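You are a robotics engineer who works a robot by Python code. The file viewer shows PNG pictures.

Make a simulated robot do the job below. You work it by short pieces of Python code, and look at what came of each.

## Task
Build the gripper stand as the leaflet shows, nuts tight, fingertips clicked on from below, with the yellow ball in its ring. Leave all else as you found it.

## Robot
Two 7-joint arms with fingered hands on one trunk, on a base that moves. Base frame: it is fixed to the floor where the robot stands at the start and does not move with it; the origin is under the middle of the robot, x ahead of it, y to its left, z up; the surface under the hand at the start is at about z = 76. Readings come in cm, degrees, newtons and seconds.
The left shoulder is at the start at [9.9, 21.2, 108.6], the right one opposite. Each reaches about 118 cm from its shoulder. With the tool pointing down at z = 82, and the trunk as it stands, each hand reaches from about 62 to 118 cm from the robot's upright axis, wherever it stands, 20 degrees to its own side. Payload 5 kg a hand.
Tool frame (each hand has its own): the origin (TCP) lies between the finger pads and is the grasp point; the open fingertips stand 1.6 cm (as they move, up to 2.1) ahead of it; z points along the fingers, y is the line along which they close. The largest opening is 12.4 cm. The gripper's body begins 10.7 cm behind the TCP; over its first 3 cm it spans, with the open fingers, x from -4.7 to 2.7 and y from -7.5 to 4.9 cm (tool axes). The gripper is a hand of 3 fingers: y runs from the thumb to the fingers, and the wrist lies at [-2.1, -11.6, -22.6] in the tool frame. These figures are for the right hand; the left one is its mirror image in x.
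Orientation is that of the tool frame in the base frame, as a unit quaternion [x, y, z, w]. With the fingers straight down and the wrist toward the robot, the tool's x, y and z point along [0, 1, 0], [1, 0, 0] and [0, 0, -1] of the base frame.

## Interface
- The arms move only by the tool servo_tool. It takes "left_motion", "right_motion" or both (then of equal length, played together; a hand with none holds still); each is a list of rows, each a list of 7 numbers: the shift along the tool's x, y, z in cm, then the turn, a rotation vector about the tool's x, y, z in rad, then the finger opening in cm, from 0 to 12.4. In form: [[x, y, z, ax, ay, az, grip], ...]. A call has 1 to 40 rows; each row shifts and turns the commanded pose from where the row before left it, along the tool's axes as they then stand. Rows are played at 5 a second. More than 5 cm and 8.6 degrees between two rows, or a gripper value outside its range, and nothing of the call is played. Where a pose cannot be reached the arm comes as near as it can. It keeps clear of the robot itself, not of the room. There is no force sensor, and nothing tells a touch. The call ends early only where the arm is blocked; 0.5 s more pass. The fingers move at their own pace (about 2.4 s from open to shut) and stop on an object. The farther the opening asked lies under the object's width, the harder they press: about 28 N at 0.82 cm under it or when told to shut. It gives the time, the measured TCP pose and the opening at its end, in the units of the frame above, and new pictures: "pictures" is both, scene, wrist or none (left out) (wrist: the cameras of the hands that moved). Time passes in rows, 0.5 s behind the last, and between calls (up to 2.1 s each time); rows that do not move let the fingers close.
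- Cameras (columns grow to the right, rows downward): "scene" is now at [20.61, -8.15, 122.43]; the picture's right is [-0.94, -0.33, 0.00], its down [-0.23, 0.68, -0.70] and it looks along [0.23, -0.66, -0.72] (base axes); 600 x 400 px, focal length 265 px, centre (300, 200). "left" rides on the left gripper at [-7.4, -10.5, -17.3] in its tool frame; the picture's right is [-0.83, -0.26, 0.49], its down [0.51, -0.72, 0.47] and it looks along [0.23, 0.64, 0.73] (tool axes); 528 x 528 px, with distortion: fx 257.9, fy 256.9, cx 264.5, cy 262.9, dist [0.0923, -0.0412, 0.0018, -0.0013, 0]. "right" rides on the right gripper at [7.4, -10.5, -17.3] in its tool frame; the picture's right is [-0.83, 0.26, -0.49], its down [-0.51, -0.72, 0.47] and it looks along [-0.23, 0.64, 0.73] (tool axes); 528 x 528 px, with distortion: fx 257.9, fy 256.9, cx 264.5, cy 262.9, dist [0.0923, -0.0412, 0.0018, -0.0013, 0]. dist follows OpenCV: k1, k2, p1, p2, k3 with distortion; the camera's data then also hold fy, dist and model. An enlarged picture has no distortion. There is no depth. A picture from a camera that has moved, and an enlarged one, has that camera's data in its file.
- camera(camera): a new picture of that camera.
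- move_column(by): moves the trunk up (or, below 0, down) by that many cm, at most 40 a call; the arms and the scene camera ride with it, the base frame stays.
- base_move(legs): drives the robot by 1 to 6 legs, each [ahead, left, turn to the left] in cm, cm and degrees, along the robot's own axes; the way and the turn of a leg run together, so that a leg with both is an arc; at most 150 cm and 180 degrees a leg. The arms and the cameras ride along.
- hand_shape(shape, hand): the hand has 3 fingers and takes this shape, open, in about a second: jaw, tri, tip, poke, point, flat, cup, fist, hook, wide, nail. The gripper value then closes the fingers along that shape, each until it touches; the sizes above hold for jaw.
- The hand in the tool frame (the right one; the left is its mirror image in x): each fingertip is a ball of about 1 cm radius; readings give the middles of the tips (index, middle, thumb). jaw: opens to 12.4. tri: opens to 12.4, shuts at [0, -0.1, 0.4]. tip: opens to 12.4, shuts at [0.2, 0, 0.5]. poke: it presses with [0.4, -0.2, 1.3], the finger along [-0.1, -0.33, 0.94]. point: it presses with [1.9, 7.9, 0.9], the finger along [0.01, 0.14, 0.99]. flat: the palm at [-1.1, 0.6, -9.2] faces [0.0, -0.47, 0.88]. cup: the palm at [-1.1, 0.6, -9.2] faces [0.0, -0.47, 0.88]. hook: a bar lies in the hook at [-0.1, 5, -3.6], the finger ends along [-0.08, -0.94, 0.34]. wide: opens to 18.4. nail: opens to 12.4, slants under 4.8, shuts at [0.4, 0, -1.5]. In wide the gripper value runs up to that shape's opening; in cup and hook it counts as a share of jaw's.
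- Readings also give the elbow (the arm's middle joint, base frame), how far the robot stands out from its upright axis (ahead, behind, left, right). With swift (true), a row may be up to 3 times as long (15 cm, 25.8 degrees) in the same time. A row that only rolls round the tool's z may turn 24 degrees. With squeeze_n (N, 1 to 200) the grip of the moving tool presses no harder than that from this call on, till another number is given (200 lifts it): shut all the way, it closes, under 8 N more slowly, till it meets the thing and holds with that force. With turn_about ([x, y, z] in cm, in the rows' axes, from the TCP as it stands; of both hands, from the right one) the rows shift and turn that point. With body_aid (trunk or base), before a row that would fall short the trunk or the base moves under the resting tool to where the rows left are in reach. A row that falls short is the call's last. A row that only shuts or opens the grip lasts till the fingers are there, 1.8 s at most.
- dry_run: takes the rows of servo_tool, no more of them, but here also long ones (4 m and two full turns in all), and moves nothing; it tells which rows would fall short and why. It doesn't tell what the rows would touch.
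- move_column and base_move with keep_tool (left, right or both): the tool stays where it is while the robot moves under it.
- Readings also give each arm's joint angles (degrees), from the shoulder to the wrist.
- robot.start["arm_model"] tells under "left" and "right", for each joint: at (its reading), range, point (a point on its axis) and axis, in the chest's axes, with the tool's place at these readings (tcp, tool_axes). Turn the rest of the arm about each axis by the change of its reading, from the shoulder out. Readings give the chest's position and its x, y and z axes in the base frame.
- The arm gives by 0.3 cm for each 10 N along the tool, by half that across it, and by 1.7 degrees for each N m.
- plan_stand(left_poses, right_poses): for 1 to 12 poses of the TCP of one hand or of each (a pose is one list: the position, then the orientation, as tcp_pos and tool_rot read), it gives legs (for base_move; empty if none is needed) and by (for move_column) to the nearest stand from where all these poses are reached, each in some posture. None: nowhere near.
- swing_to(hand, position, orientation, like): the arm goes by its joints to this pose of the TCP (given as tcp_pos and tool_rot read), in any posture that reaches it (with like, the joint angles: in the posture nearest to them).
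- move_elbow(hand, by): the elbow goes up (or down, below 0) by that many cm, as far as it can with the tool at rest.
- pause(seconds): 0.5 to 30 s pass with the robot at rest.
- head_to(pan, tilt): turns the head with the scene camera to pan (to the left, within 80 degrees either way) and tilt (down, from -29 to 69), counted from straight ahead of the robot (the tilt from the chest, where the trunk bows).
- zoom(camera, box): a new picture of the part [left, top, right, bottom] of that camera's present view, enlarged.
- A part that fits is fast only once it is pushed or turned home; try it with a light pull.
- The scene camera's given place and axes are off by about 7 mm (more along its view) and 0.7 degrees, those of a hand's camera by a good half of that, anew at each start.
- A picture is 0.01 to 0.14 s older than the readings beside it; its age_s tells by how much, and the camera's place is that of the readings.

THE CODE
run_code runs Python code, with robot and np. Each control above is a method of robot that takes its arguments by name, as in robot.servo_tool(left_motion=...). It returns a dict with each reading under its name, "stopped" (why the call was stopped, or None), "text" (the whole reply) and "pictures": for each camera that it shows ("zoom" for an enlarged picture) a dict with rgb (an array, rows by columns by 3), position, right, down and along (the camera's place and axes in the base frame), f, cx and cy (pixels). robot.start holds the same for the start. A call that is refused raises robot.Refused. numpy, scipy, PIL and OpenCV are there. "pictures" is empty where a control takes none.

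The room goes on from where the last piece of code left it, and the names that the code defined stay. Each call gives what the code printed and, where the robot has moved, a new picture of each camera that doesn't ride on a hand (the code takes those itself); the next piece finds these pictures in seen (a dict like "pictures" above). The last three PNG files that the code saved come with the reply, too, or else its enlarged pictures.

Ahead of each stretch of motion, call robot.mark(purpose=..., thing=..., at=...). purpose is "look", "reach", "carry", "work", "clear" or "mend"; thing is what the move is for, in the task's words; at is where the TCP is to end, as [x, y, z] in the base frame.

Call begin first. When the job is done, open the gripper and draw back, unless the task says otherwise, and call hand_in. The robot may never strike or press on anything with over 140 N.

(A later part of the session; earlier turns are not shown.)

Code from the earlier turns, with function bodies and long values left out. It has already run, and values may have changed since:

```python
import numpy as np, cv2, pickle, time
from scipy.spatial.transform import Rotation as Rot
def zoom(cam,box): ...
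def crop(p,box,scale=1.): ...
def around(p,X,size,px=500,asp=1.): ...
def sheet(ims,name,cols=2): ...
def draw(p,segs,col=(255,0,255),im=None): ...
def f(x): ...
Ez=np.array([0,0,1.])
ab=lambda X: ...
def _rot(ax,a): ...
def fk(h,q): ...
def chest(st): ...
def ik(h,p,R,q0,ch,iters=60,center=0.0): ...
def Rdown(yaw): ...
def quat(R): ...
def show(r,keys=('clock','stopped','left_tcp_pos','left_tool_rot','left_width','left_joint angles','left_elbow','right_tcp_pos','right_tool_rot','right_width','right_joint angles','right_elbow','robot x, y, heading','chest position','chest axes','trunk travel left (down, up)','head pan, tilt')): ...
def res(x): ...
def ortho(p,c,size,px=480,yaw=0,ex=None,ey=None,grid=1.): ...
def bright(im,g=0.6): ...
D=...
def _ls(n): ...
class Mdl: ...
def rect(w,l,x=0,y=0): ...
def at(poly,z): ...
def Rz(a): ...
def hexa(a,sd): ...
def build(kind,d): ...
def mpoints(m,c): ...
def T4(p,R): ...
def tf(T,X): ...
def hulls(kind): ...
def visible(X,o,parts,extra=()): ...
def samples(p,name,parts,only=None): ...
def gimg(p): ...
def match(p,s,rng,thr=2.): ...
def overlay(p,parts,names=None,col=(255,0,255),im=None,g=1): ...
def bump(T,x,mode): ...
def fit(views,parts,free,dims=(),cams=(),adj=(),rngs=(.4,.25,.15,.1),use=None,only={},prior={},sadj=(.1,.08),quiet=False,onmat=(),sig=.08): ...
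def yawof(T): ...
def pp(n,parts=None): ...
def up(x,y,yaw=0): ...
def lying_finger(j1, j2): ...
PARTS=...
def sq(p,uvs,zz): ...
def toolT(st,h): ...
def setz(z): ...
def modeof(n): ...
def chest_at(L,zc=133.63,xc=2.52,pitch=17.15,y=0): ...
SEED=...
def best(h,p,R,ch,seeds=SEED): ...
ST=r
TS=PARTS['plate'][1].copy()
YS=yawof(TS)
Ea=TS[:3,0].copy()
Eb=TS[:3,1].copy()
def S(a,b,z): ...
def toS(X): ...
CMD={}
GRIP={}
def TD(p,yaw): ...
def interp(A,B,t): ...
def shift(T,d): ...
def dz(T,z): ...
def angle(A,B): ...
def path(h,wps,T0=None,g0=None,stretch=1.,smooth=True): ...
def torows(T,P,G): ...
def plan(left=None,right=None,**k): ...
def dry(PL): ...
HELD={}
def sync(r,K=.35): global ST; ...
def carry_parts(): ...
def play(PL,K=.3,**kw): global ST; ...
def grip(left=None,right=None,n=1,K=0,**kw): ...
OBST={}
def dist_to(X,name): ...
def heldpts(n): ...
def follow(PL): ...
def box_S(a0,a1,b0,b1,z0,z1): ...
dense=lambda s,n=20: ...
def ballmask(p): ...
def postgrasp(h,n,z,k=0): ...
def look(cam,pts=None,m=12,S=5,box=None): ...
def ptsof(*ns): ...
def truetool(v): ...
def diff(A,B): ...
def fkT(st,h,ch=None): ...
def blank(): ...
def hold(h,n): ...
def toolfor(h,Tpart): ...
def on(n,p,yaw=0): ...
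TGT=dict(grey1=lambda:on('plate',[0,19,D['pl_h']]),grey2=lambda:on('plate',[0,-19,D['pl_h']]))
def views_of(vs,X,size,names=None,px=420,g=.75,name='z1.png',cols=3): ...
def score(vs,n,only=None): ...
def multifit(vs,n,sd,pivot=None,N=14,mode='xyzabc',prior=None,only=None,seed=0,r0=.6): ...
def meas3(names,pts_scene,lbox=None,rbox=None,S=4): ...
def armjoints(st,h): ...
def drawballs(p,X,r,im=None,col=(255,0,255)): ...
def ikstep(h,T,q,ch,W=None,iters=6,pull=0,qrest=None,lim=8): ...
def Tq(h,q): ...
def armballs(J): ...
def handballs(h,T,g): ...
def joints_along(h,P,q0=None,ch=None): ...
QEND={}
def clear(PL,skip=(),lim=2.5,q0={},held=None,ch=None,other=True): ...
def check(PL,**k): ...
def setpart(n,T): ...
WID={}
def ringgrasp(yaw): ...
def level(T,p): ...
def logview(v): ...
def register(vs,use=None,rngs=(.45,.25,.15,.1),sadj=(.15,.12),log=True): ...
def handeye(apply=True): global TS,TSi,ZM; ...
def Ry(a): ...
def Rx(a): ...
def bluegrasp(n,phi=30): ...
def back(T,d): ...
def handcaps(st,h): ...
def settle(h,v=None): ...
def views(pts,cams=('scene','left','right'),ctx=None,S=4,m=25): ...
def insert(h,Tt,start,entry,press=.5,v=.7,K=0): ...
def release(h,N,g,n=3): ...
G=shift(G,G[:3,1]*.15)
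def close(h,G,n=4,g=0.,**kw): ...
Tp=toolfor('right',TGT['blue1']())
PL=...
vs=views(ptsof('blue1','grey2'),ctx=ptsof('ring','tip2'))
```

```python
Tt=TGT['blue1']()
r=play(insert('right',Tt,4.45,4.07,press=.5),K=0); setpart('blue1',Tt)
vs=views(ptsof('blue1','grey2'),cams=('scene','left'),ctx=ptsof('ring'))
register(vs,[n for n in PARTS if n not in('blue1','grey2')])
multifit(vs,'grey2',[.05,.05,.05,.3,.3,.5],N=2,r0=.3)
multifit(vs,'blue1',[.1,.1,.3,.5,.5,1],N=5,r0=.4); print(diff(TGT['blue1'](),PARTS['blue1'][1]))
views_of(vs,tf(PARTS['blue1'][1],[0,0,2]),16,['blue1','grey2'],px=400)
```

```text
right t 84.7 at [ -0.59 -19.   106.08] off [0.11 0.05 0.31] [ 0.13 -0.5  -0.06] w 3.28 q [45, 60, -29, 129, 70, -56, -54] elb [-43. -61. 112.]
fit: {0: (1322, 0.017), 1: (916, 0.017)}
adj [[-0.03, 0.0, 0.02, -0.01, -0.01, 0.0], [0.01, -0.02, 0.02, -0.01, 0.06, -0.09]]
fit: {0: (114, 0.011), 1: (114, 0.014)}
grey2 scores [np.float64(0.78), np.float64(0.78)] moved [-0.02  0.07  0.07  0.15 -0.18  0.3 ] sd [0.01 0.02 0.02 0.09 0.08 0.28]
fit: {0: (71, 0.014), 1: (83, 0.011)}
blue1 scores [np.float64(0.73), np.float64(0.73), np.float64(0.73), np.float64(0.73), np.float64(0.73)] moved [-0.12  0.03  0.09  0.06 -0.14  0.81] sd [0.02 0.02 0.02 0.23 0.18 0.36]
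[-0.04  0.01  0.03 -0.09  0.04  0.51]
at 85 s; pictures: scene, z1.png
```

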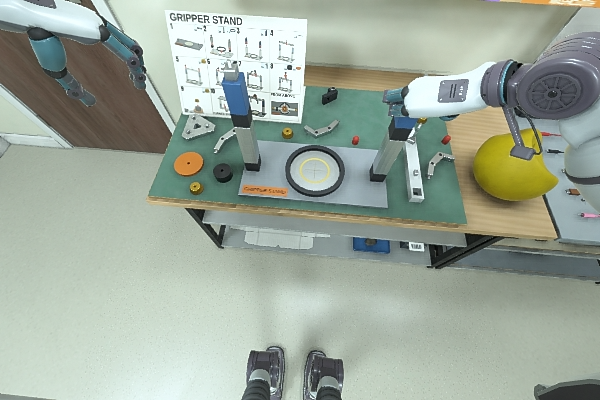

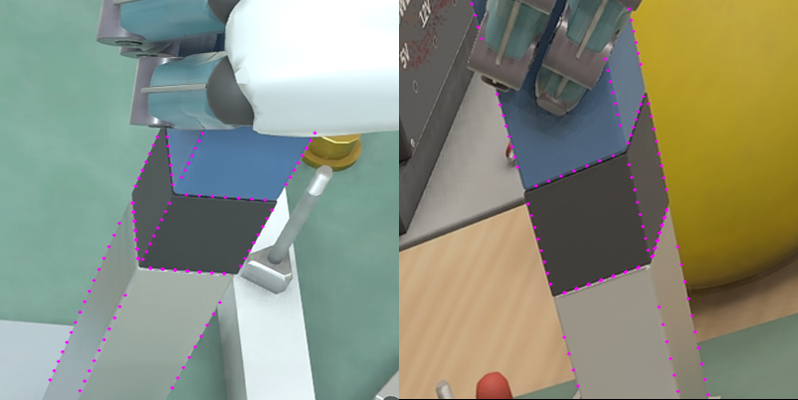

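```python
HELD.clear(); C0=CMD['right']; N=dz(C0,.35)
Tb=PARTS['beam'][1]; G=TD(tf(Tb,[0,0,2.05]),yawof(Tb)); G=shift(G,G[:3,0]*.25+G[:3,1]*.0)
PL=plan(right=release('right',N,7.)+[(back(N,3),2),(back(N,9),3),(T4(S(-4,-31,108),interp(N,G,.35)[:3,:3]),4),(dz(G,15),3.5,4.7),(dz(G,8),3),(dz(G,3.4),1.5)]); check(PL); q1=QEND['right']
clear({'right':path('right',[(G,1)],T0=dz(G,3.4),g0=4.7)},q0={'right':q1}); q1=QEND['right']
Gr=np.linalg.inv(G)@Tb
TGT['beam']=lambda:T4((tf(PARTS['blue1'][1],[0,0,D['blue_h']])+tf(PARTS['blue2'][1],[0,0,D['blue_h']]))/2,TS[:3,:3])
Tp=TGT['beam']()@np.linalg.inv(Gr); WID['right']=3.6
def beamway(G,Tp): return [(dz(G,3.5),1.2),(shift(dz(G,16),-6*Ea-1*Eb),3),(T4(S(3,-30,116),interp(G,Tp,.12)[:3,:3]),3.5),(T4(S(1,-20,121),interp(G,Tp,.5)[:3,:3]),3.5,None,5),(shift(dz(Tp,9),-3*Eb),3.5,None,5),(dz(Tp,7.5),1.5),(dz(Tp,5.6),1.)]
clear({'right':path('right',beamway(G,Tp),T0=G,g0=0)},q0={'right':q1},held={'right':('beam',Gr)})
```

```text
25 rows; every row is in reach
right 25 rows; q [63, 38, -42, 64, 90, -82, -81] elb [-28. -48. 108.] min margin 8@7 err 0.0 
    near: {'blue1': (1.0, 9, 0), 'beam': (1.3, 24, 0), 'tip2': (2.1, 24, 0), 'ball/arm': (5.1, 24, 5)}
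right 6 rows; q [62, 37, -42, 61, 89, -81, -84] elb [-28. -47. 107.] min margin 33@0 err 0.0 
    near: {'beam': (0.5, 5, 2), 'tip2': (0.1, 5, 0), 'ball/arm': (3.2, 5, 5), 'table': (0.4, 5, 0)}
right 36 rows; q [84, 28, -56, 123, 44, -112, 70] elb [-17. -40. 118.] min margin 2@31 err 0.0 
    near: {'nut3/held': (2.0, 1, 9), 'fing3/held': (2.1, 1, 9), 'tip2': (0.5, 0, 0), 'table': (0.7, 0, 0), 'table/held': (0.2, 0, 9), 'ball/arm': (3.4, 0, 5), 'blue1/held': (1.8, 35, 9), 'blue2/held': (1.8, 35, 9)}
at 85 s; pictures: scene
```

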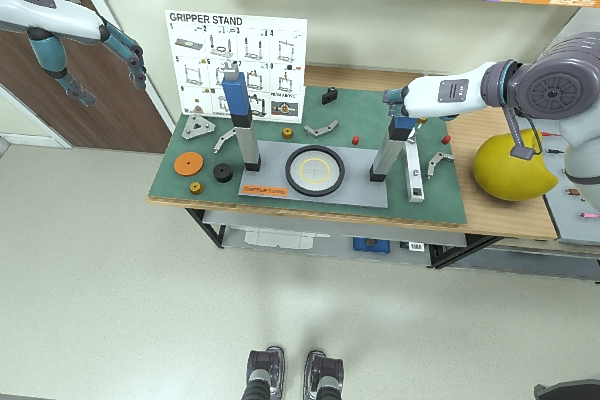

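```python
lib4=open('lib4.py').read().replace("m.sph.append((np.array([0,0,g('tip_c')]),r,''))","m.sph.append((np.array([0,0,g('tip_c')]),r,'')); m.S[-1]=np.vstack([m.S[-1]]+[m.circ([0,0,g('tip_c')+r*np.sin(t)*.98],r*np.cos(t)*.98,16,add=False) for t in (.5,1.,1.4)])")
_D=dict(D); exec(lib4); D.update(_D); open('lib4.py','w').write(lib4)
GA=shift(G,-G[:3,1]*.15)
PL=plan(right=release('right',N,7.)+[(back(N,3),2),(back(N,11),3),(T4(S(-5,-32,109),interp(N,G,.35)[:3,:3]),4),(dz(GA,15),3.5,4.6),(dz(GA,8),3),(dz(GA,3.6),1.5)]); clear(PL)
robot.mark(purpose="reach", thing="the beam", at=G[:3,3].round(1).tolist())
r=play(PL); print(r['right_fingertips'])
vs=[look('scene',ptsof('tip1','beam','blue1')),look('right',box=[60,130,380,480],S=3)]; register(vs,[n for n in PARTS if 'blue' not in n])
print('vision',diff(dz(GA,3.6),truetool(vs[1])))
sheet([around(vs[0],G[:3,3],16,500),overlay(around(vs[1],G[:3,3],16,500),PARTS,['beam','tip2'])],'z1.png',3)
```

```text
right 26 rows; q [63, 38, -42, 64, 90, -83, -81] elb [-28. -48. 108.] min margin 6@8 err 0.0 
    near: {'blue1': (1.2, 0, 1), 'beam': (1.3, 25, 0), 'ball/arm': (5.1, 25, 5), 'tip2': (2.3, 25, 0)}
right t 91.7 at [ 13.72 -30.62  82.67] off [-0.09  0.08 -0.18] [ 0.01 -0.11  0.04] w 4.65 q [63, 38, -41, 64, 89, -83, -81] elb [-28. -48. 108.]
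[[0.73, 3.28, 0.6], [-1.44, 3.18, 0.55], [-0.03, -3.44, 0.3]]
fit: {0: (615, 0.015), 1: (856, 0.017)}
adj [[-0.03, -0.01, -0.04, -0.02, -0.04, -0.01], [0.15, -0.04, 0.01, -0.02, -0.04, 0.06]]
vision [ 0.26  0.17 -0.02  0.1  -0.1  -0.02]
at 92 s; pictures: scene, z1.png
```

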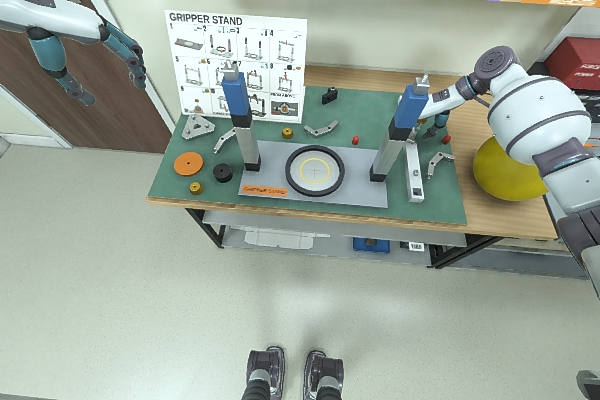

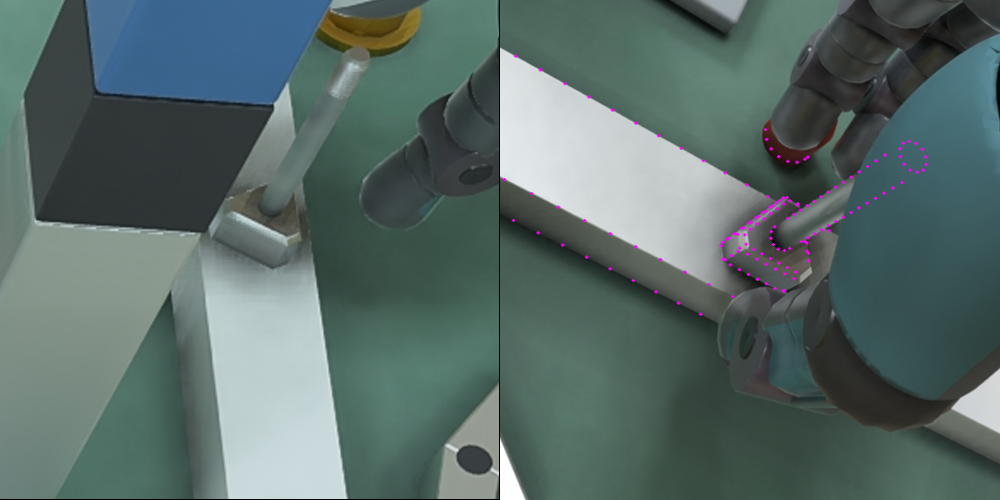

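```python
settle('right',vs[1]); GA=shift(G,-G[:3,1]*.1)
r=play(plan(right=[(dz(GA,2.5),.7),(GA,.8)]),K=0); G=shift(G,G[:3,1]*.1); r=close('right',G,4); hold('right','beam')
Tp=toolfor('right',TGT['beam']()); PL=plan(right=beamway(G,Tp)); check(PL)
sheet([overlay(zoom('right',[100,180,330,410]),PARTS,['tip2'])],'z1.png')
```

```text
right t 93.6 at [ 13.81 -30.79  79.29] off [-0.   -0.14  0.04] [-0.37  0.18 -0.07] w 4.65 q [62, 37, -41, 61, 88, -81, -84] elb [-28. -47. 107.]
right t 95.8 at [ 13.75 -30.65  79.21] off [-0.06 -0.2  -0.04] [-0.36  0.07 -0.07] w 2.87 q [62, 36, -41, 61, 88, -81, -84] elb [-28. -47. 107.]
[[0.83, 2.37, 0.55], [-1.62, 2.37, 0.47], [-0.05, -2.61, 0.28]]
36 rows; every row is in reach
right 36 rows; q [84, 27, -55, 123, 43, -112, 69] elb [-17. -40. 117.] min margin 1@31 err 0.0 
    near: {'nut3/held': (2.0, 1, 9), 'fing3/held': (2.1, 1, 9), 'tip2': (0.8, 0, 0), 'table': (0.7, 0, 0), 'table/held': (0.2, 0, 9), 'ball/arm': (3.4, 0, 5), 'blue1/held': (1.8, 35, 9), 'blue2/held': (1.8, 35, 9)}
at 96 s; pictures: scene, z1.png
```

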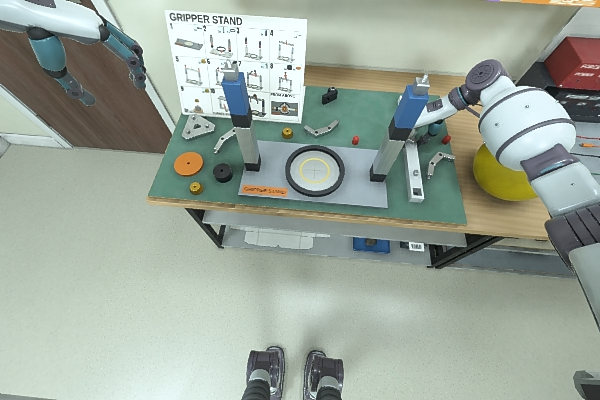

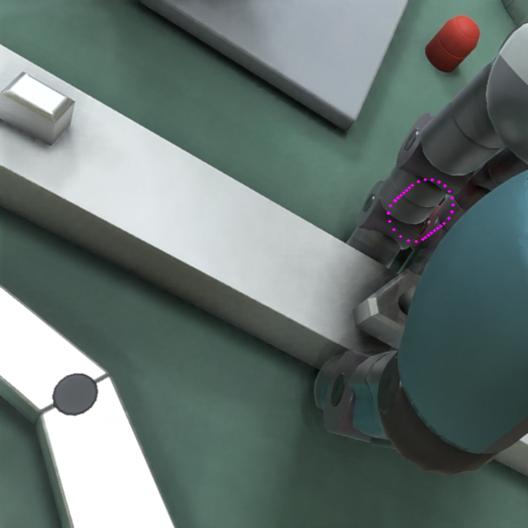

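```python
robot.mark(purpose="carry", thing="the beam, onto the two blue posts", at=Tp[:3,3].round(1).tolist())
W=beamway(G,Tp); r=play(plan(right=[(dz(G,2.5),.8),(shift(dz(G,8),-2*Ea-.5*Eb),2)]))
vs=[look('scene',ptsof('beam','blue1','ring')),look('right',box=[0,100,330,440],S=3)]; register(vs,[n for n in PARTS if 'blue' not in n and n!='beam'])
multifit(vs,'beam',[.1,.1,.3,1,1.5,1],pivot=CMD['right'][:3,3],N=8,r0=.6)
sheet([overlay(around(vs[0],PARTS['beam'][1][:3,3],44,600),PARTS,['beam','tip2']),overlay(crop(vs[1],[0,0,1000,1000],.6),PARTS,['beam','tip2'])],'z1.png')
```

```text
right t 98.0 at [ 11.99 -30.94  87.35] off [0.18 0.01 0.1 ] [-0.36  0.07 -0.07] w 2.8 q [62, 42, -40, 72, 91, -84, -76] elb [-29. -51. 109.]
fit: {0: (1001, 0.018), 1: (964, 0.029)}
adj [[-0.02, -0.02, -0.01, -0.01, -0.01, 0.01], [0.3, 0.12, 0.01, -0.03, -0.04, -0.05]]
fit: {0: (264, 0.015), 1: (172, 0.009)}
beam scores [np.float64(0.7), np.float64(0.69), np.float64(0.69), np.float64(0.69), np.float64(0.69), np.float64(0.65)] moved [ 0.09  0.2   0.06 -0.1   0.93  0.24] sd [0.01 0.01 0.01 0.22 0.07 0.04]
at 98 s; pictures: scene, z1.png
```

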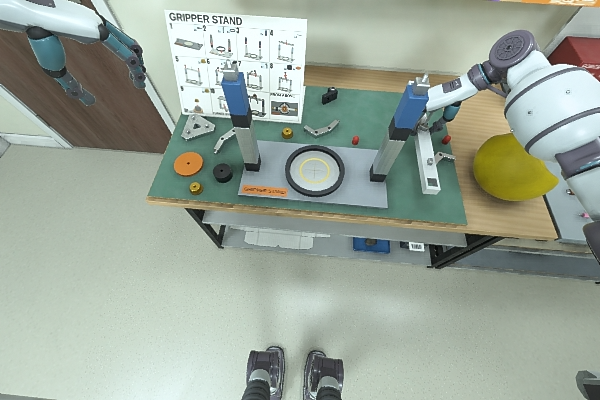

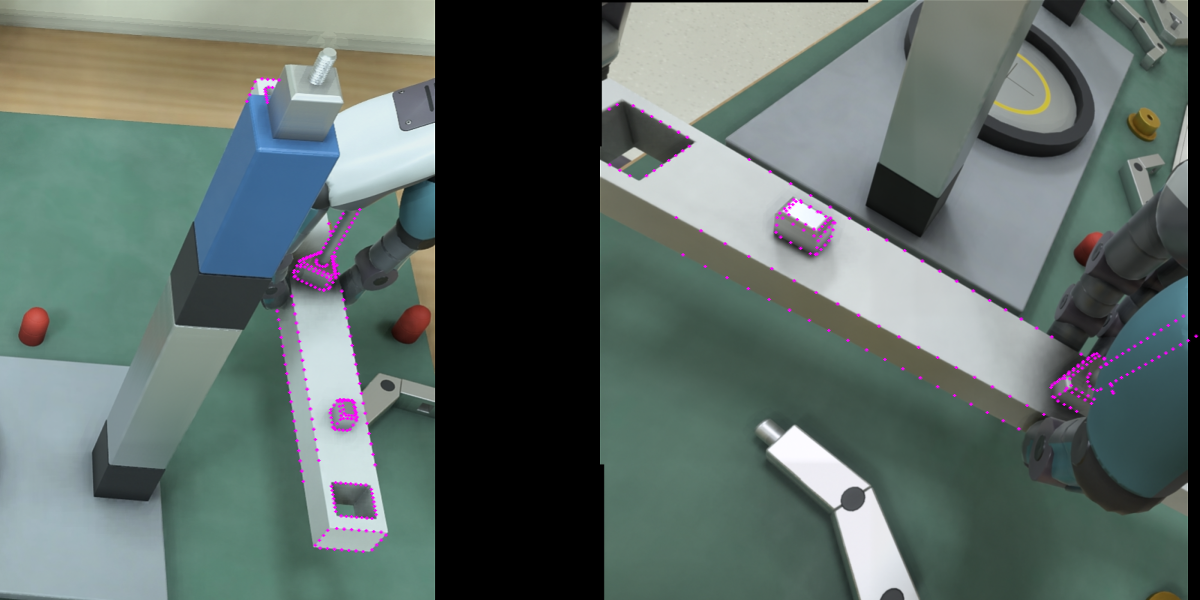

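```python
hold('right','beam'); Tp=toolfor('right',TGT['beam']())
PL=plan(right=[(shift(dz(G,18),-7*Ea-1.5*Eb),3)]+beamway(G,Tp)[2:]); clear(PL)
r=play(PL)
vs=views(ptsof('beam','blue1','blue2'),ctx=ptsof('ring'))
register(vs,[n for n in PARTS if n not in('blue1','blue2','beam')])
for n in ('blue1','blue2'): multifit(vs,n,[.05,.05,.05,.3,.3,.5],N=3,r0=.3)
multifit(vs,'beam',[.15,.15,.2,1,1,1],pivot=CMD['right'][:3,3],N=6,r0=.5); print(diff(TGT['beam'](),PARTS['beam'][1]))
for n in ('blue1','blue2'): print(n,toS(tf(PARTS[n][1],[0,0,D['blue_h']+3])))
views_of(vs[:2],[tf(PARTS['beam'][1],[0,y,-2]) for y in (19,-19)],14,['beam','blue1','blue2'],px=400,cols=4)
```

```text
right 32 rows; q [84, 27, -56, 123, 43, -113, 70] elb [-16. -40. 118.] min margin 1@27 err 0.0 
    near: {'blue1/held': (1.8, 31, 9), 'blue2/held': (1.7, 29, 9)}
right t 104.7 at [ -0.04   0.24 116.48] off [ 0.06 -0.15 -0.23] [0.11 0.16 0.23] w 2.83 q [98, 33, -71, 123, 53, -102, 79] elb [-16. -44. 127.]
fit: {0: (1867, 0.017), 1: (929, 0.019), 2: (818, 0.017)}
adj [[-0.03, 0.06, -0.01, -0.06, -0.02, -0.01], [-0.04, -0.03, -0.02, -0.02, -0.08, -0.04], [-0.08, 0.0, 0.06, 0.04, 0.07, -0.0]]
fit: {0: (141, 0.031), 1: (112, 0.016), 2: (79, 0.024)}
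blue1 scores [np.float64(0.52), np.float64(0.52), np.float64(0.52)] moved [ 0.05  0.02  0.03  0.06  0.21 -0.11] sd [0.01 0.02 0.02 0.15 0.1  0.24]
fit: {0: (151, 0.021), 1: (133, 0.023), 2: (106, 0.015)}
blue2 scores [np.float64(0.48), np.float64(0.48), np.float64(0.48)] moved [-0.02 -0.02  0.04  0.14  0.01  0.06] sd [0.02 0.01 0.02 0.09 0.11 0.26]
fit: {0: (225, 0.02), 1: (225, 0.015), 2: (198, 0.016)}
beam scores [np.float64(0.72), np.float64(0.72), np.float64(0.72), np.float64(0.72), np.float64(0.72), np.float64(0.72)] moved [-0.1   0.29 -0.18 -0.34 -0.57 -1.44] sd [0.01 0.01 0.01 0.07 0.21 0.05]
[-0.12  0.27  5.32 -0.31 -0.52 -1.37]
blue1 [ -0.03 -19.01 112.17]
blue2 [  0.11  19.01 112.14]
at 105 s; pictures: scene, z1.png
```

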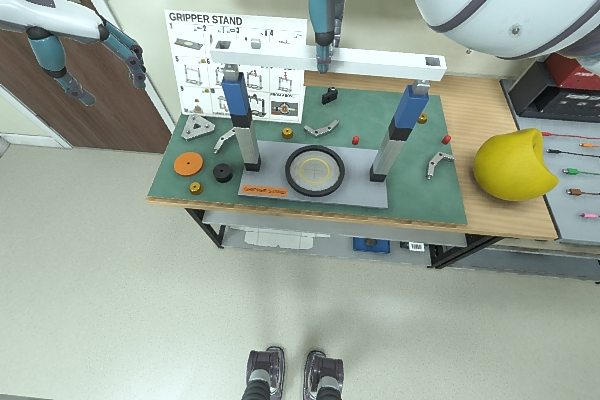

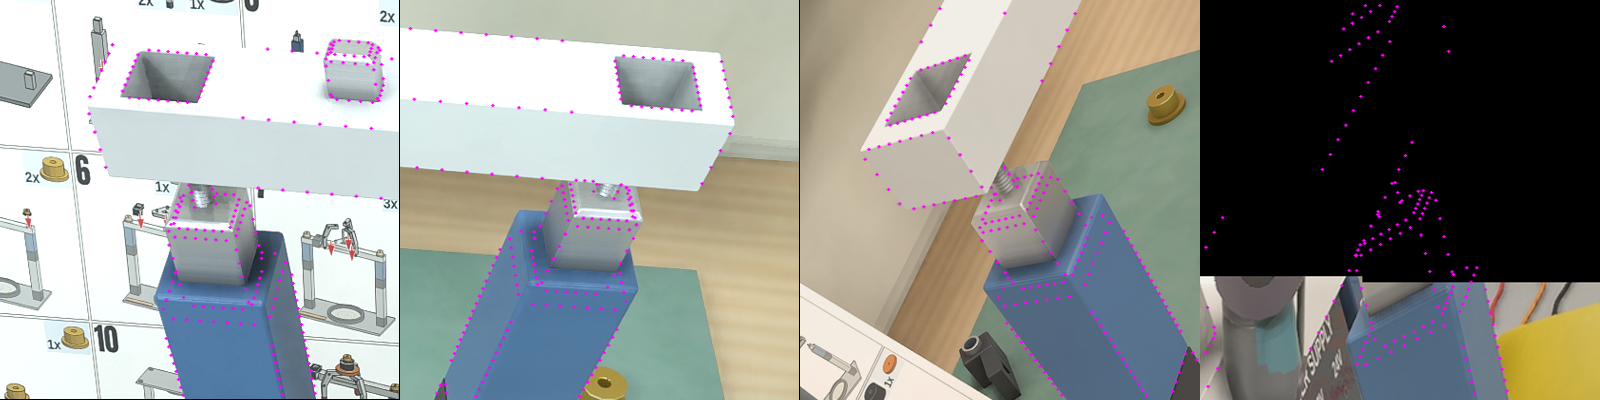

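```python
best_=None
for bh,ph,sh in ((12.5,2.4,1.6),(12.6,2.2,1.7),(12.4,2.6,1.5),(12.7,2.4,1.4)):
    D.update(blue_h=bh,bpeg_h=ph,stud_h=sh)
    fit(vs,PARTS,{'blue1':'xyab','blue2':'xyab'},dims=['blue_h','bpeg_h','stud_h'],rngs=(.25,.15,.1),quiet=True)
    sc_=score(vs,'blue1')+score(vs,'blue2'); print(round(sc_,2),[round(D[k],2) for k in('blue_h','bpeg_h','stud_h')])
    if best_ is None or sc_>best_[0]: best_=(sc_,dict(D),{n:PARTS[n][1].copy() for n in('blue1','blue2')})
D.update(best_[1]); [setpart(n,T) for n,T in best_[2].items()]
for n in ('blue1','blue2'): print(n,toS(tf(PARTS[n][1],[0,0,D['blue_h']+D['bpeg_h']])),diff(TS,PARTS[n][1])[3:])
print(diff(TGT['beam'](),PARTS['beam'][1]))
views_of(vs[:2],[tf(PARTS['beam'][1],[0,y,-2]) for y in (19,-19)],9,['beam','blue1','blue2'],px=400,cols=4)
```

```text
1.37 [12.61, 2.43, 1.6]
1.36 [12.61, 2.42, 1.7]
1.32 [12.46, 2.58, 1.5]
1.35 [12.64, 2.41, 1.4]
blue1 [ -0.03 -19.01 112.59] [0.11 0.11 0.75]
blue2 [  0.08  18.99 112.55] [-0.09  0.18  0.09]
[-0.11  0.28  4.34 -0.31 -0.52 -1.37]
at 105 s; pictures: z1.png
```

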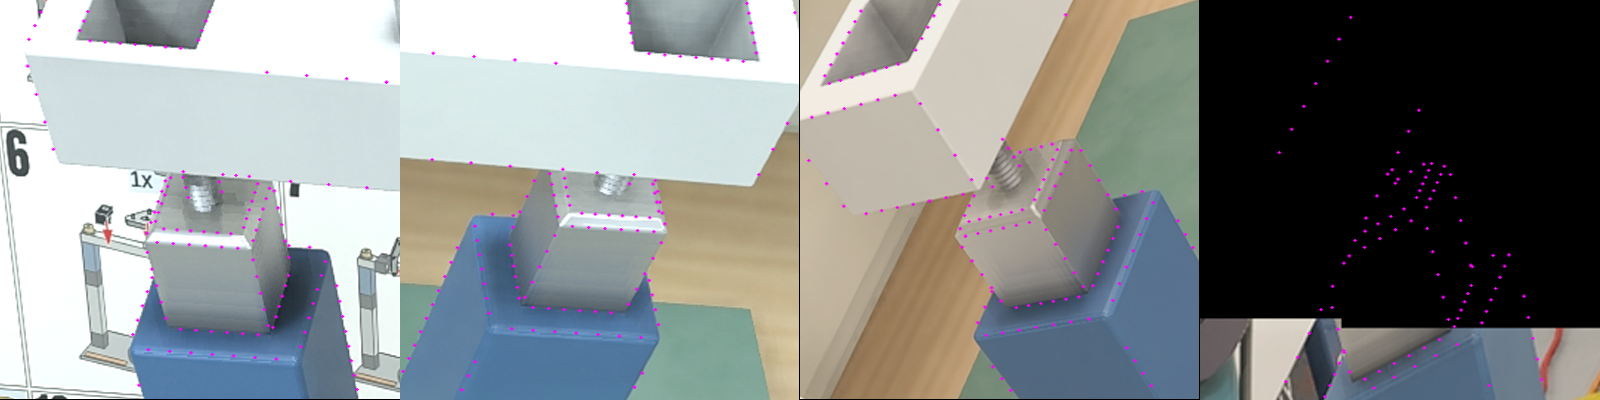

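```python
D['stud_h']=1.45
def beamT():
    a,b=[tf(PARTS[n][1],[0,0,D['blue_h']+2.4]) for n in ('blue1','blue2')]; d=b-a
    return T4((a+b)/2-[0,0,2.4],Rz(np.degrees(np.arctan2(d[1],d[0]))-90))
TGT['beam']=beamT; hold('right','beam'); Tp=toolfor('right',beamT())
r=play(plan(right=[(dz(Tp,3.7),.4,None,.6),(dz(Tp,2.85),.4)]),K=0)
vs=views(ptsof('beam','blue1','blue2'),ctx=ptsof('ring'))
register(vs,[n for n in PARTS if n not in('beam',)])
multifit(vs,'beam',[.1,.1,.1,.5,.5,.5],pivot=CMD['right'][:3,3],N=4,r0=.4); print(diff(TGT['beam'](),PARTS['beam'][1]))
views_of(vs[:1],[tf(PARTS['beam'][1],[0,y,0]) for y in (19,-19)],9,['beam','blue1','blue2'],px=400,cols=4)
```

```text
right t 106.4 at [  0.02   0.01 115.06] off [-0.02 -0.05 -0.09] [-0.14  0.1  -0.31] w 2.83 q [96, 34, -72, 123, 52, -101, 78] elb [-17. -45. 126.]
fit: {0: (2122, 0.018), 1: (1187, 0.02), 2: (954, 0.016)}
adj [[-0.04, 0.07, -0.02, -0.07, -0.02, -0.01], [-0.04, -0.03, -0.03, -0.01, -0.06, -0.04], [-0.12, 0.12, 0.04, 0.12, 0.17, -0.09]]
fit: {0: (228, 0.02), 1: (239, 0.014), 2: (203, 0.013)}
beam scores [np.float64(0.74), np.float64(0.74), np.float64(0.74), np.float64(0.74)] moved [-0.17 -0.01  0.05 -0.38  0.11 -0.27] sd [0.01 0.01 0.01 0.06 0.2  0.04]
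[-0.17 -0.01  2.9  -0.38  0.11 -0.27]
at 106 s; pictures: scene, z1.png
```

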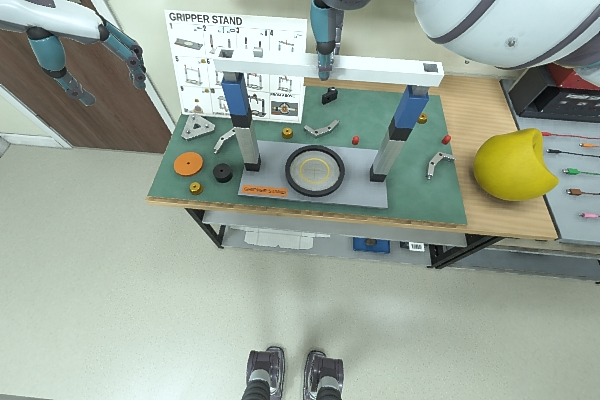

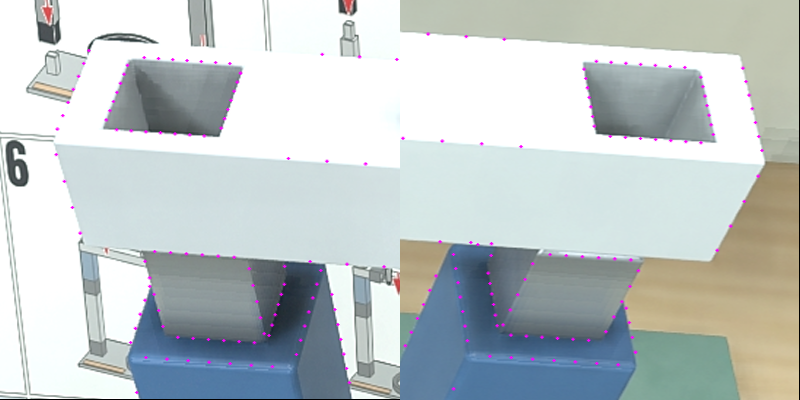

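```python
Tt=beamT()
r=play(insert('right',Tt,2.7,2.4,press=.45,v=.5),K=0); setpart('beam',Tt)
vs=views(ptsof('beam','blue1','blue2'),ctx=ptsof('ring'))
register(vs,[n for n in PARTS if n not in('beam','blue1','blue2')])
multifit(vs,'beam',[.1,.1,.3,1,.5,.5],N=6,r0=.5)
for n in ('blue1','blue2'): multifit(vs,n,[.05,.05,.05,.3,.3,.5],N=2,r0=.3)
print(diff(TGT['beam'](),PARTS['beam'][1]))
views_of(vs[:1],[tf(PARTS['beam'][1],[0,y,1]) for y in (19,-19)],9,['beam','blue1','blue2'],px=400,cols=4)
```

```text
right t 108.7 at [  0.21  -0.07 112.05] off [-0.   -0.13  0.25] [-0.09  0.02 -0.16] w 2.82 q [94, 35, -74, 123, 49, -98, 78] elb [-17. -45. 125.]
fit: {0: (1731, 0.017), 1: (927, 0.02), 2: (740, 0.019)}
adj [[-0.04, 0.07, -0.01, -0.06, -0.02, -0.01], [-0.14, 0.04, 0.01, -0.05, -0.07, -0.04], [-0.02, -0.02, 0.08, 0.07, 0.08, -0.08]]
fit: {0: (218, 0.02), 1: (268, 0.015), 2: (190, 0.009)}
beam scores [np.float64(0.74), np.float64(0.74), np.float64(0.74), np.float64(0.74), np.float64(0.74), np.float64(0.32)] moved [ 0.01 -0.06  0.08 -0.02 -0.1   0.12] sd [0.01 0.01 0.01 0.06 0.17 0.05]
fit: {0: (124, 0.018), 1: (91, 0.016), 2: (74, 0.011)}
blue1 scores [np.float64(0.71), np.float64(0.71)] moved [ 0.01 -0.01  0.01 -0.11 -0.04 -0.47] sd [0.01 0.02 0.02 0.14 0.11 0.25]
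fit: {0: (125, 0.016), 1: (128, 0.023), 2: (95, 0.011)}
blue2 scores [np.float64(0.69), np.float64(0.69)] moved [ 0.   -0.   -0.02  0.05 -0.01 -0.36] sd [0.01 0.01 0.02 0.08 0.09 0.26]
[ 0.01 -0.06  0.08 -0.02 -0.1   0.12]
at 109 s; pictures: scene, z1.png
```

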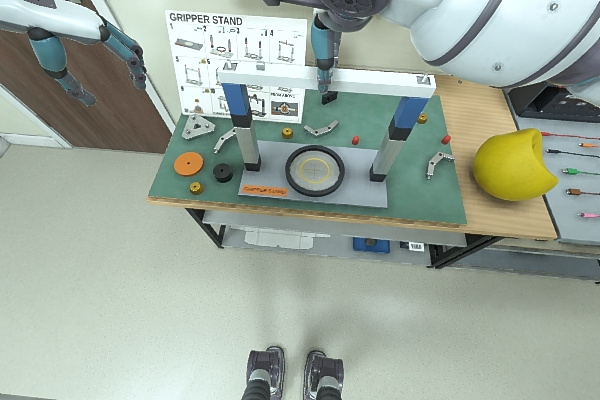

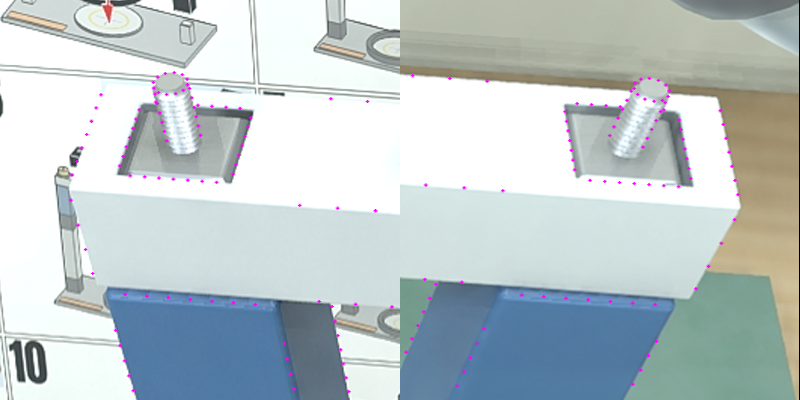

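```python
HELD.clear()
def sweep(h,p,q0,ch,y0,step):
    q=np.array(q0,float); out=[]
    for y in np.arange(y0,y0+np.sign(step)*300,step):
        T=TD(p,YS+y); q,e,m,J=ik(h,T[:3,3],T[:3,:3],q,ch,12,.25)
        if e>.3 or m<3: break
        out.append((int(y),int(m),q.round().astype(int).tolist(),toS(J[3]).round().tolist()))
    return out
ch=chest(ST)
for h,b,q0,y0 in (('right',-19,[51,59,-28,130,72,-60,-51],90),('left',19,[51,59,-28,130,72,-60,-51],-90),('right',0,[94,35,-74,123,49,-98,78],0),('left',0,[94,35,-74,123,49,-98,78],0)):
    p=S(0,b,115.5 if b else 121.5); a=sweep(h,p,q0,ch,y0,10); c=sweep(h,p,q0,ch,y0,-10)
    print(h,b); [print('   ',x) for x in (c[::-1]+a[1:])[::4]+a[-1:]]
```

```text
right -19
    (-100, 7, [142, 30, -128, 109, 105, -100, 165], [-21.0, -42.0, 156.0])
    (-60, 14, [134, 42, -115, 121, 78, -101, 134], [-23.0, -50.0, 149.0])
    (-20, 15, [103, 55, -79, 128, 56, -98, 88], [-28.0, -58.0, 132.0])
    (20, 17, [82, 59, -53, 126, 64, -81, 40], [-32.0, -60.0, 124.0])
    (60, 28, [76, 57, -45, 116, 88, -77, -8], [-32.0, -59.0, 121.0])
    (100, 23, [80, 50, -47, 103, 107, -91, -49], [-27.0, -56.0, 120.0])
    (140, 15, [103, 47, -78, 93, 125, -100, -88], [-23.0, -54.0, 131.0])
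    (180, 10, [126, 38, -111, 91, 133, -105, -130], [-20.0, -48.0, 144.0])
    (220, 7, [133, 32, -121, 97, 121, -108, -164], [-19.0, -43.0, 150.0])
    (220, 7, [133, 32, -121, 97, 121, -108, -164], [-19.0, -43.0, 150.0])
left 19
    (-220, 7, [133, 30, -121, 96, 122, -108, -164], [-19.0, 43.0, 150.0])
    (-180, 10, [125, 37, -111, 90, 133, -105, -129], [-20.0, 48.0, 144.0])
    (-140, 15, [103, 46, -79, 93, 125, -99, -88], [-23.0, 54.0, 131.0])
    (-100, 23, [81, 49, -47, 103, 107, -91, -49], [-27.0, 56.0, 120.0])
    (-60, 28, [77, 56, -45, 116, 88, -77, -8], [-32.0, 60.0, 121.0])
    (-20, 18, [83, 58, -54, 126, 64, -81, 41], [-32.0, 61.0, 124.0])
    (20, 16, [104, 54, -80, 128, 56, -98, 89], [-27.0, 58.0, 132.0])
    (60, 14, [134, 40, -115, 121, 78, -101, 135], [-23.0, 50.0, 149.0])
    (100, 7, [142, 28, -128, 108, 105, -100, 165], [-21.0, 42.0, 156.0])
    (100, 7, [142, 28, -128, 108, 105, -100, 165], [-21.0, 42.0, 156.0])
right 0
    (-100, 7, [149, 6, -129, 95, 125, -97, 165], [-21.0, -22.0, 163.0])
    (-60, 17, [142, 17, -116, 109, 96, -97, 142], [-19.0, -31.0, 159.0])
    (-20, 18, [126, 31, -96, 119, 71, -97, 107], [-17.0, -42.0, 147.0])
    (20, 22, [109, 40, -78, 122, 66, -83, 62], [-19.0, -49.0, 135.0])
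    (60, 29, [105, 43, -74, 114, 87, -68, 13], [-20.0, -51.0, 133.0])
    (100, 37, [102, 38, -70, 102, 111, -77, -35], [-18.0, -47.0, 131.0])
    (140, 20, [107, 29, -76, 89, 126, -95, -74], [-14.0, -41.0, 134.0])
    (180, 10, [123, 21, -101, 82, 139, -105, -117], [-14.0, -34.0, 145.0])
    (220, 5, [135, 12, -117, 85, 134, -109, -157], [-15.0, -28.0, 154.0])
    (230, 5, [136, 12, -116, 87, 130, -110, -165], [-15.0, -27.0, 154.0])
left 0
    (-230, 4, [135, 10, -116, 86, 130, -110, -165], [-16.0, 27.0, 154.0])
    (-190, 8, [127, 17, -107, 81, 140, -106, -128], [-14.0, 32.0, 148.0])
    (-150, 16, [110, 26, -82, 86, 130, -98, -84], [-14.0, 40.0, 136.0])
    (-110, 33, [102, 34, -70, 98, 115, -82, -45], [-17.0, 46.0, 131.0])
    (-70, 32, [105, 41, -73, 111, 94, -68, 0], [-20.0, 50.0, 132.0])
    (-30, 23, [108, 40, -77, 120, 70, -78, 51], [-19.0, 50.0, 135.0])
    (10, 18, [118, 32, -88, 120, 66, -97, 95], [-17.0, 44.0, 141.0])
    (50, 18, [140, 19, -112, 111, 90, -97, 135], [-18.0, 34.0, 157.0])
    (90, 12, [147, 7, -125, 98, 117, -97, 160], [-20.0, 25.0, 162.0])
    (110, 3, [150, 2, -133, 91, 133, -96, 169], [-21.0, 20.0, 164.0])
at 109 s; pictures: none, as the robot has not moved
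```

```python
def nutgrasp(h,c,yaw,zc=1.4):
    m=1 if h=='right' else -1; G=TD(np.array(c)+[0,0,zc+.45],YS+yaw); return shift(G,G[:3,0]*.37*m)
N=dz(CMD['right'],.25)
GR=nutgrasp('right',PARTS['nut3'][1][:3,3],30); GL=nutgrasp('left',PARTS['nut2'][1][:3,3],-100)
PL=plan(right=release('right',N,6.)+[(shift(dz(N,3),-1*Eb),1.5),(shift(dz(N,7),-9*Eb),3),(TD(S(6,-32,113),YS+15),4),(shift(dz(GR,13),-8*Ea),4,5.5),(dz(GR,4),3),(GR,1.2)],
        left=[(TD(S(8,33,106),YS-85),3,5.5),(TD(S(14,17,94),YS-100),3),(dz(GL,7),3),(dz(GL,3),2),(GL,1.2)])
check(PL)
```

```text
31 rows; every row is in reach
left 31 rows; q [77, 28, -73, 61, 103, -68, -80] elb [-20.  41. 112.] min margin 25@0 err 0.0 
    near: {'beam/arm': (-0.0, 30, 5), 'blue2/arm': (-0.2, 30, 5), 'grey1/arm': (-0.2, 23, 5), 'nut2': (0.7, 22, 0), 'fing2': (0.8, 30, 0), 'plate': (1.3, 23, 0), 'table': (0.2, 23, 0)}
right 31 rows; q [75, 41, -69, 55, 87, -41, -26] elb [-25. -50. 114.] min margin 16@6 err 0.0 
    near: {'beam': (0.0, 0, 2), 'blue1': (1.0, 12, 0), 'nut3': (0.7, 29, 0), 'table': (0.2, 30, 0), 'ball/arm': (4.3, 30, 5)}
at 109 s; pictures: scene
```

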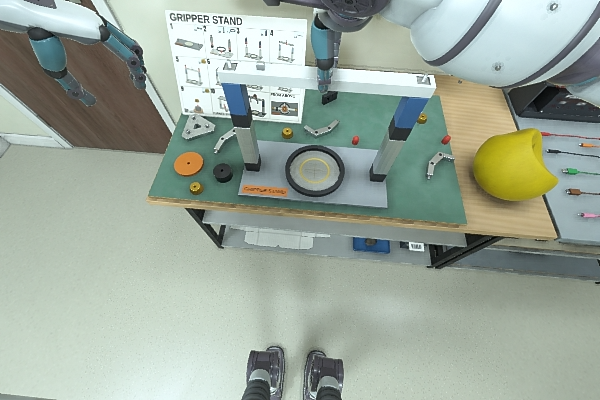

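```python
def postures(h,T,ch=None,seeds=None):
    """the elbow's circle for this pose: list of (q, margin, joints)"""
    ch=ch or chest(ST); out=[]
    for s in (seeds or SEED[:4]):
        q,e,m,J=ik(h,T[:3,3],T[:3,:3],s,ch,40,1.)
        if e<.15 and q[5]<20: break
    else: return []
    out=[(q,m,J)]
    for sg in (1,-1):
        qq=q.copy(); prev=None
        for k in range(14):
            pp_,RR,P,A=fk(h,qq); Jm=np.vstack([np.cross(A,pp_-P).T,20*A.T]); n=np.linalg.svd(Jm)[2][-1]
            n=n*sg if prev is None else n*np.sign(n@prev); prev=n
            qq,e,m,J=ikstep(h,T,qq+n*16,ch,lim=0,iters=4)
            if e>.15 or m<2: break
            out.append((qq,m,J))
    return out
def bodyclear(h,T,g,J,skip=(),tags=(2,3,4,5,6,7)):
    a=handballs(h,T,g); b=armballs(J); X=np.vstack([a[0],b[0]]); r=np.r_[a[1],b[1]]; tg=np.r_[a[2],b[2]]; s=np.isin(tg,tags); X,r,tg=X[s],r[s],tg[s]
    o=[]
    for n in list(PARTS)+list(OBST):
        if n in skip: continue
        d=dist_to(X,n)-r; o.append((round(float(d.min()),1),n,int(tg[d.argmin()])))
    return min(o)
def survey(h,T,g=5,skip=(),label='',top=2):
    L=[(bodyclear(h,T,g,J,skip),int(m),toS(J[3]).round().tolist(),q.round().astype(int).tolist()) for q,m,J in postures(h,T)]
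    L.sort(key=lambda a:-min(a[0][0],a[1]/2)); print(h,label,L[:top])
for h,ys in (('left',(-160,-130,-100,-70,0,30,60)),('right',(0,30,60,90))):
    for y in ys: survey(h,nutgrasp(h,PARTS['nut2'][1][:3,3],y),label=y,top=1)
```

```text
left -160 [((-2.0, 'blue2', 5), 5, [-11.0, 22.0, 123.0], [98, 3, -141, 31, 156, -89, -148])]
left -130 [((-1.3, 'blue2', 5), 15, [-12.0, 32.0, 124.0], [98, 16, -124, 45, 148, -73, -120])]
left -100 [((0.8, 'beam', 5), 33, [-16.0, 41.0, 121.0], [92, 28, -105, 61, 131, -55, -87])]
left -70 [((-0.3, 'blue2', 4), 55, [-25.0, 44.0, 107.0], [66, 32, -61, 75, 81, -57, -43])]
left 0 [((-0.5, 'blue2', 5), 4, [-39.0, 7.0, 91.0], [37, -19, 8, 91, -16, -71, -9])]
left 30 [((2.4, 'grey1', 5), 8, [-39.0, 10.0, 91.0], [37, -14, -3, 88, -33, -77, 33])]
left 60 [((3.1, 'beam', 5), 11, [-34.0, 12.0, 93.0], [43, -11, -12, 79, -40, -94, 67])]
right 0 [((-0.1, 'blue2', 4), 35, [-23.0, -28.0, 101.0], [63, 12, -65, 81, 14, -74, 61])]
right 30 [((3.1, 'beam', 5), 16, [-34.0, -14.0, 92.0], [43, -6, -21, 80, 8, -70, -7])]
right 60 [((3.3, 'beam', 5), 12, [-32.0, -11.0, 94.0], [47, -11, -10, 73, 22, -78, -46])]
right 90 [((3.4, 'beam', 5), 9, [-27.0, -9.0, 98.0], [55, -14, -2, 60, 27, -91, -77])]
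at 109 s; pictures: none, as the robot has not moved
```

```python
def pitched(T,deg,p=None):
    """lean the hand about the stand's b axis, wrist lower and toward me"""
    return T4(T[:3,3] if p is None else p,Rot.from_rotvec(-Eb*np.radians(deg)).as_matrix()@T[:3,:3])
GL=nutgrasp('left',PARTS['nut1'][1][:3,3],-20)
for yaw in (30,45,60):
    GR=nutgrasp('right',PARTS['nut2'][1][:3,3],yaw)
    WR=release('right',N,6.)+[(shift(dz(N,3.5),-1.5*Eb),1.5),(shift(dz(N,5),-6*Eb),2),(pitched(GR,10,S(-11,-5,114)),3.5),(pitched(GR,30,S(-9,2,92)),4,5.2),(pitched(GR,28,S(5,7,85)),3.5),(pitched(GR,8,GR[:3,3]+[0,0,3.6]-1*Ea),2.5),(dz(GR,2.3),1.5),(GR,1.)]
    clear(plan(right=WR),other=False)
```

```text
right 33 rows; q [82, 20, -92, 80, 41, -47, 47] elb [-16. -34. 113.] min margin 0@14 err 0.9 
    near: {'beam': (0.0, 0, 2), 'beam/arm': (-5.0, 29, 5), 'ring': (1.2, 26, 0), 'grey2/arm': (-1.7, 32, 5), 'blue1/arm': (-5.3, 29, 5), 'plate': (-0.0, 32, 0), 'nut2': (0.6, 32, 0), 'leaflet': (0.6, 32, 0), 'table': (0.2, 32, 0)}
right 35 rows; q [83, 21, -93, 78, 56, -40, 24] elb [-16. -34. 114.] min margin 1@16 err 0.0 
    near: {'beam': (0.0, 0, 2), 'beam/arm': (-5.6, 31, 5), 'ring': (1.4, 28, 0), 'grey2/arm': (-2.3, 34, 5), 'blue1/arm': (-6.9, 31, 5), 'plate': (0.5, 34, 0), 'nut2': (0.6, 34, 0), 'leaflet': (0.9, 34, 0), 'table': (0.2, 34, 0)}
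right 37 rows; q [84, 20, -93, 73, 75, -37, -6] elb [-15. -34. 115.] min margin 4@19 err 0.0 
    near: {'beam': (0.0, 0, 2), 'beam/arm': (-6.4, 32, 5), 'grey2/arm': (-2.0, 36, 5), 'blue1/arm': (-8.1, 32, 5), 'ring': (1.6, 30, 0), 'plate': (1.1, 33, 0), 'nut2': (0.6, 36, 0), 'leaflet': (1.4, 36, 0), 'table': (0.2, 36, 0)}
at 109 s; pictures: none, as the robot has not moved
```

```python
def shifted(da,db,dz_=0):
    c,Rc=chest(ST); return (c+da*Ea+db*Eb+dz_*Ez,Rc)
for db in (15,25):
  for yaw in (-90,-110):
    GL2=nutgrasp('left',PARTS['nut2'][1][:3,3],yaw); T0=shift(CMD['left'],db*Eb)
    P=path('left',[(TD(S(10,36,104),YS+yaw+10),3,5.2),(TD(S(14,18,92),YS+yaw),3),(dz(GL2,7),3),(dz(GL2,3),2),(GL2,1.2)],T0=T0)
    print(db,yaw); clear({'left':P},ch=shifted(0,db),other=False)
# the other far parts, by the right hand through the gap, from both stands
def camgrasp(phi,sg):
    T=PARTS['camera'][1]; d=np.cos(np.radians(phi))*T[:3,1]-np.sin(np.radians(phi))*T[:3,2]; y=sg*T[:3,0]
    return T4(tf(T,[-1.25,0,.55])-.45*d,np.stack([np.cross(y,d),y,d],1))
for h in ('right','left'):
  for sg in (1,-1):
    G=camgrasp(55,sg); survey(h,G,7.5,label='cam pick %d'%sg,top=1)
    Tc=on('beam',[0,D['cp_y'],D['bm_h']]); survey(h,Tc@np.linalg.inv(PARTS['camera'][1])@G,6,label='   place',top=1)
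```

```text
15 -90
left 27 rows; q [77, 18, -76, 62, 95, -58, -60] elb [-17.  49. 111.] min margin 24@0 err 0.0 
    near: {'beam/arm': (1.8, 25, 5), 'blue2/arm': (2.1, 26, 5), 'grey1/arm': (1.9, 26, 5), 'nut2': (0.6, 26, 0), 'plate': (2.1, 26, 0), 'fing2': (0.4, 25, 0), 'table': (0.2, 26, 0)}
15 -110
left 27 rows; q [79, 13, -75, 51, 101, -71, -83] elb [-16.  44. 112.] min margin 24@0 err 0.0 
    near: {'shelf/arm': (3.8, 21, 5), 'beam/arm': (1.2, 26, 5), 'blue2/arm': (1.4, 26, 5), 'grey1/arm': (1.3, 26, 5), 'nut2': (0.6, 26, 0), 'fing2': (1.5, 26, 0), 'plate': (0.8, 26, 0), 'table': (0.2, 26, 0), 'ring': (2.1, 25, 1)}
25 -90
left 29 rows; q [78, 9, -76, 55, 92, -56, -56] elb [-16.  50. 111.] min margin 24@0 err 0.0 
    near: {'beam/arm': (2.3, 28, 5), 'blue2/arm': (2.5, 28, 5), 'grey1/arm': (2.4, 27, 5), 'plate': (2.1, 28, 0), 'nut2': (0.6, 28, 0), 'fing2': (0.4, 27, 0), 'table': (0.2, 28, 0)}
25 -110
left 29 rows; q [80, 2, -76, 41, 100, -69, -82] elb [-15.  45. 112.] min margin 24@0 err 0.0 
    near: {'shelf/arm': (3.8, 23, 5), 'beam/arm': (1.5, 28, 5), 'blue2/arm': (1.8, 28, 5), 'grey1/arm': (1.7, 28, 5), 'plate': (0.8, 28, 0), 'nut2': (0.6, 28, 0), 'fing2': (1.5, 28, 0), 'table': (0.2, 28, 0), 'ring': (2.1, 27, 1)}
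right cam pick 1 []
right    place [((0.5, 'beam', 2), 18, [-19.0, -44.0, 119.0], [85, 34, -69, 125, 42, -74, 99])]
right cam pick -1 [((2.7, 'ring', 5), 5, [-34.0, -7.0, 94.0], [44, -18, 10, 65, -26, -28, 73])]
right    place []
left cam pick 1 []
left    place [((1.9, 'beam', 2), 19, [-19.0, 41.0, 152.0], [135, 27, -120, 124, 64, -95, 82])]
left cam pick -1 [((1.5, 'ring', 4), 19, [-27.0, 16.0, 97.0], [54, -4, -35, 57, -23, -37, -20])]
left    place []
at 109 s; pictures: none, as the robot has not moved
```

```python
def elbowed(h,T,q,by,ch=None):
    ch=ch or chest(ST); q=np.array(q,float); z0=ikstep(h,T,q,ch,lim=0)[3][3,2]; z=z0
    for k in range(200):
        pp_,RR,P,A=fk(h,q); n=np.linalg.svd(np.vstack([np.cross(A,pp_-P).T,20*A.T]))[2][-1]
        c=[ikstep(h,T,q+s*n*2,ch,lim=0,iters=2) for s in (1,-1)]; c=max(c,key=lambda a:a[3][3,2]*np.sign(by))
        if (c[3][3,2]-z)*np.sign(by)<.02 or c[2]<3: break
        q=c[0]; z=c[3][3,2]
        if abs(z-z0)>=abs(by): break
    return q,z-z0
for yaw in (45,60,75):
    GR=nutgrasp('right',PARTS['nut2'][1][:3,3],yaw); F=pitched(GR,30,S(-3,6,88))
    W1=release('right',N,6.)+[(shift(dz(N,3.5),-1.5*Eb),1.5),(shift(dz(N,5),-6*Eb),2),(pitched(GR,15,S(-11,-4,113)),3.5),(pitched(GR,30,S(-11,3,95)),4,5.2),(F,3)]
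    W2=[(pitched(GR,26,S(6,8,85)),3),(pitched(GR,8,GR[:3,3]+[0,0,3.6]-1*Ea),2.5),(dz(GR,2.3),1.5),(GR,1.)]
    print('YAW',yaw); clear(plan(right=W1),other=False); q1=QEND['right']
    q2,d=elbowed('right',F,q1,-30); print(d,q2.round()); clear({'right':path('right',W2,T0=F,g0=5.2)},q0={'right':q2},other=False)
```

```text
YAW 45
right 26 rows; q [69, 38, -89, 123, -6, -60, 51] elb [-27. -47. 108.] min margin 0@16 err 0.6 
    near: {'beam': (0.0, 0, 2)}
-23.196364785765084 [ 15.   2. -25. 123.   4. -59. -26.]
right 12 rows; q [45, -7, -18, 78, 18, -72, -25] elb [-33. -14.  93.] min margin 16@9 err 0.0 
    near: {'beam/arm': (0.8, 7, 5), 'ring': (1.6, 5, 0), 'beam': (2.0, 7, 3), 'grey2/arm': (3.3, 7, 5), 'blue1/arm': (3.3, 7, 5), 'plate': (0.5, 11, 0), 'nut2': (0.6, 11, 0), 'leaflet': (0.9, 11, 0), 'table': (0.2, 11, 0)}
YAW 60
right 27 rows; q [69, 39, -85, 122, 7, -51, 31] elb [-27. -48. 109.] min margin 2@18 err 0.0 
    near: {'beam': (-0.1, 12, 1)}
-23.65059102892606 [ 18.   1. -22. 122.  15. -66. -45.]
right 12 rows; q [47, -7, -15, 73, 26, -77, -42] elb [-31. -14.  94.] min margin 16@9 err 0.0 
    near: {'beam/arm': (0.3, 6, 5), 'beam': (1.6, 6, 3), 'ring': (1.8, 6, 0), 'grey2/arm': (2.7, 9, 5), 'blue1/arm': (2.7, 11, 5), 'plate': (1.1, 10, 0), 'nut2': (0.6, 11, 0), 'table': (0.2, 11, 0), 'leaflet': (1.4, 11, 0)}
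YAW 75
right 29 rows; q [71, 40, -84, 120, 22, -47, 9] elb [-26. -49. 110.] min margin 5@21 err 0.0 
    near: {'beam': (-0.1, 12, 1)}
-24.691398051430667 [ 21.  -1. -20. 120.  23. -76. -61.]
right 12 rows; q [51, -8, -12, 67, 32, -83, -58] elb [-29. -13.  96.] min margin 15@9 err 0.0 
    near: {'beam/arm': (-0.5, 3, 5), 'beam': (0.8, 3, 3), 'grey1': (2.4, 4, 1), 'grey2/arm': (2.3, 6, 5), 'blue1/arm': (2.2, 6, 5), 'ring': (2.0, 5, 0), 'plate': (1.9, 8, 0), 'nut2': (0.6, 11, 0), 'table': (0.2, 11, 0), 'leaflet': (2.1, 11, 0)}
at 109 s; pictures: none, as the robot has not moved
```

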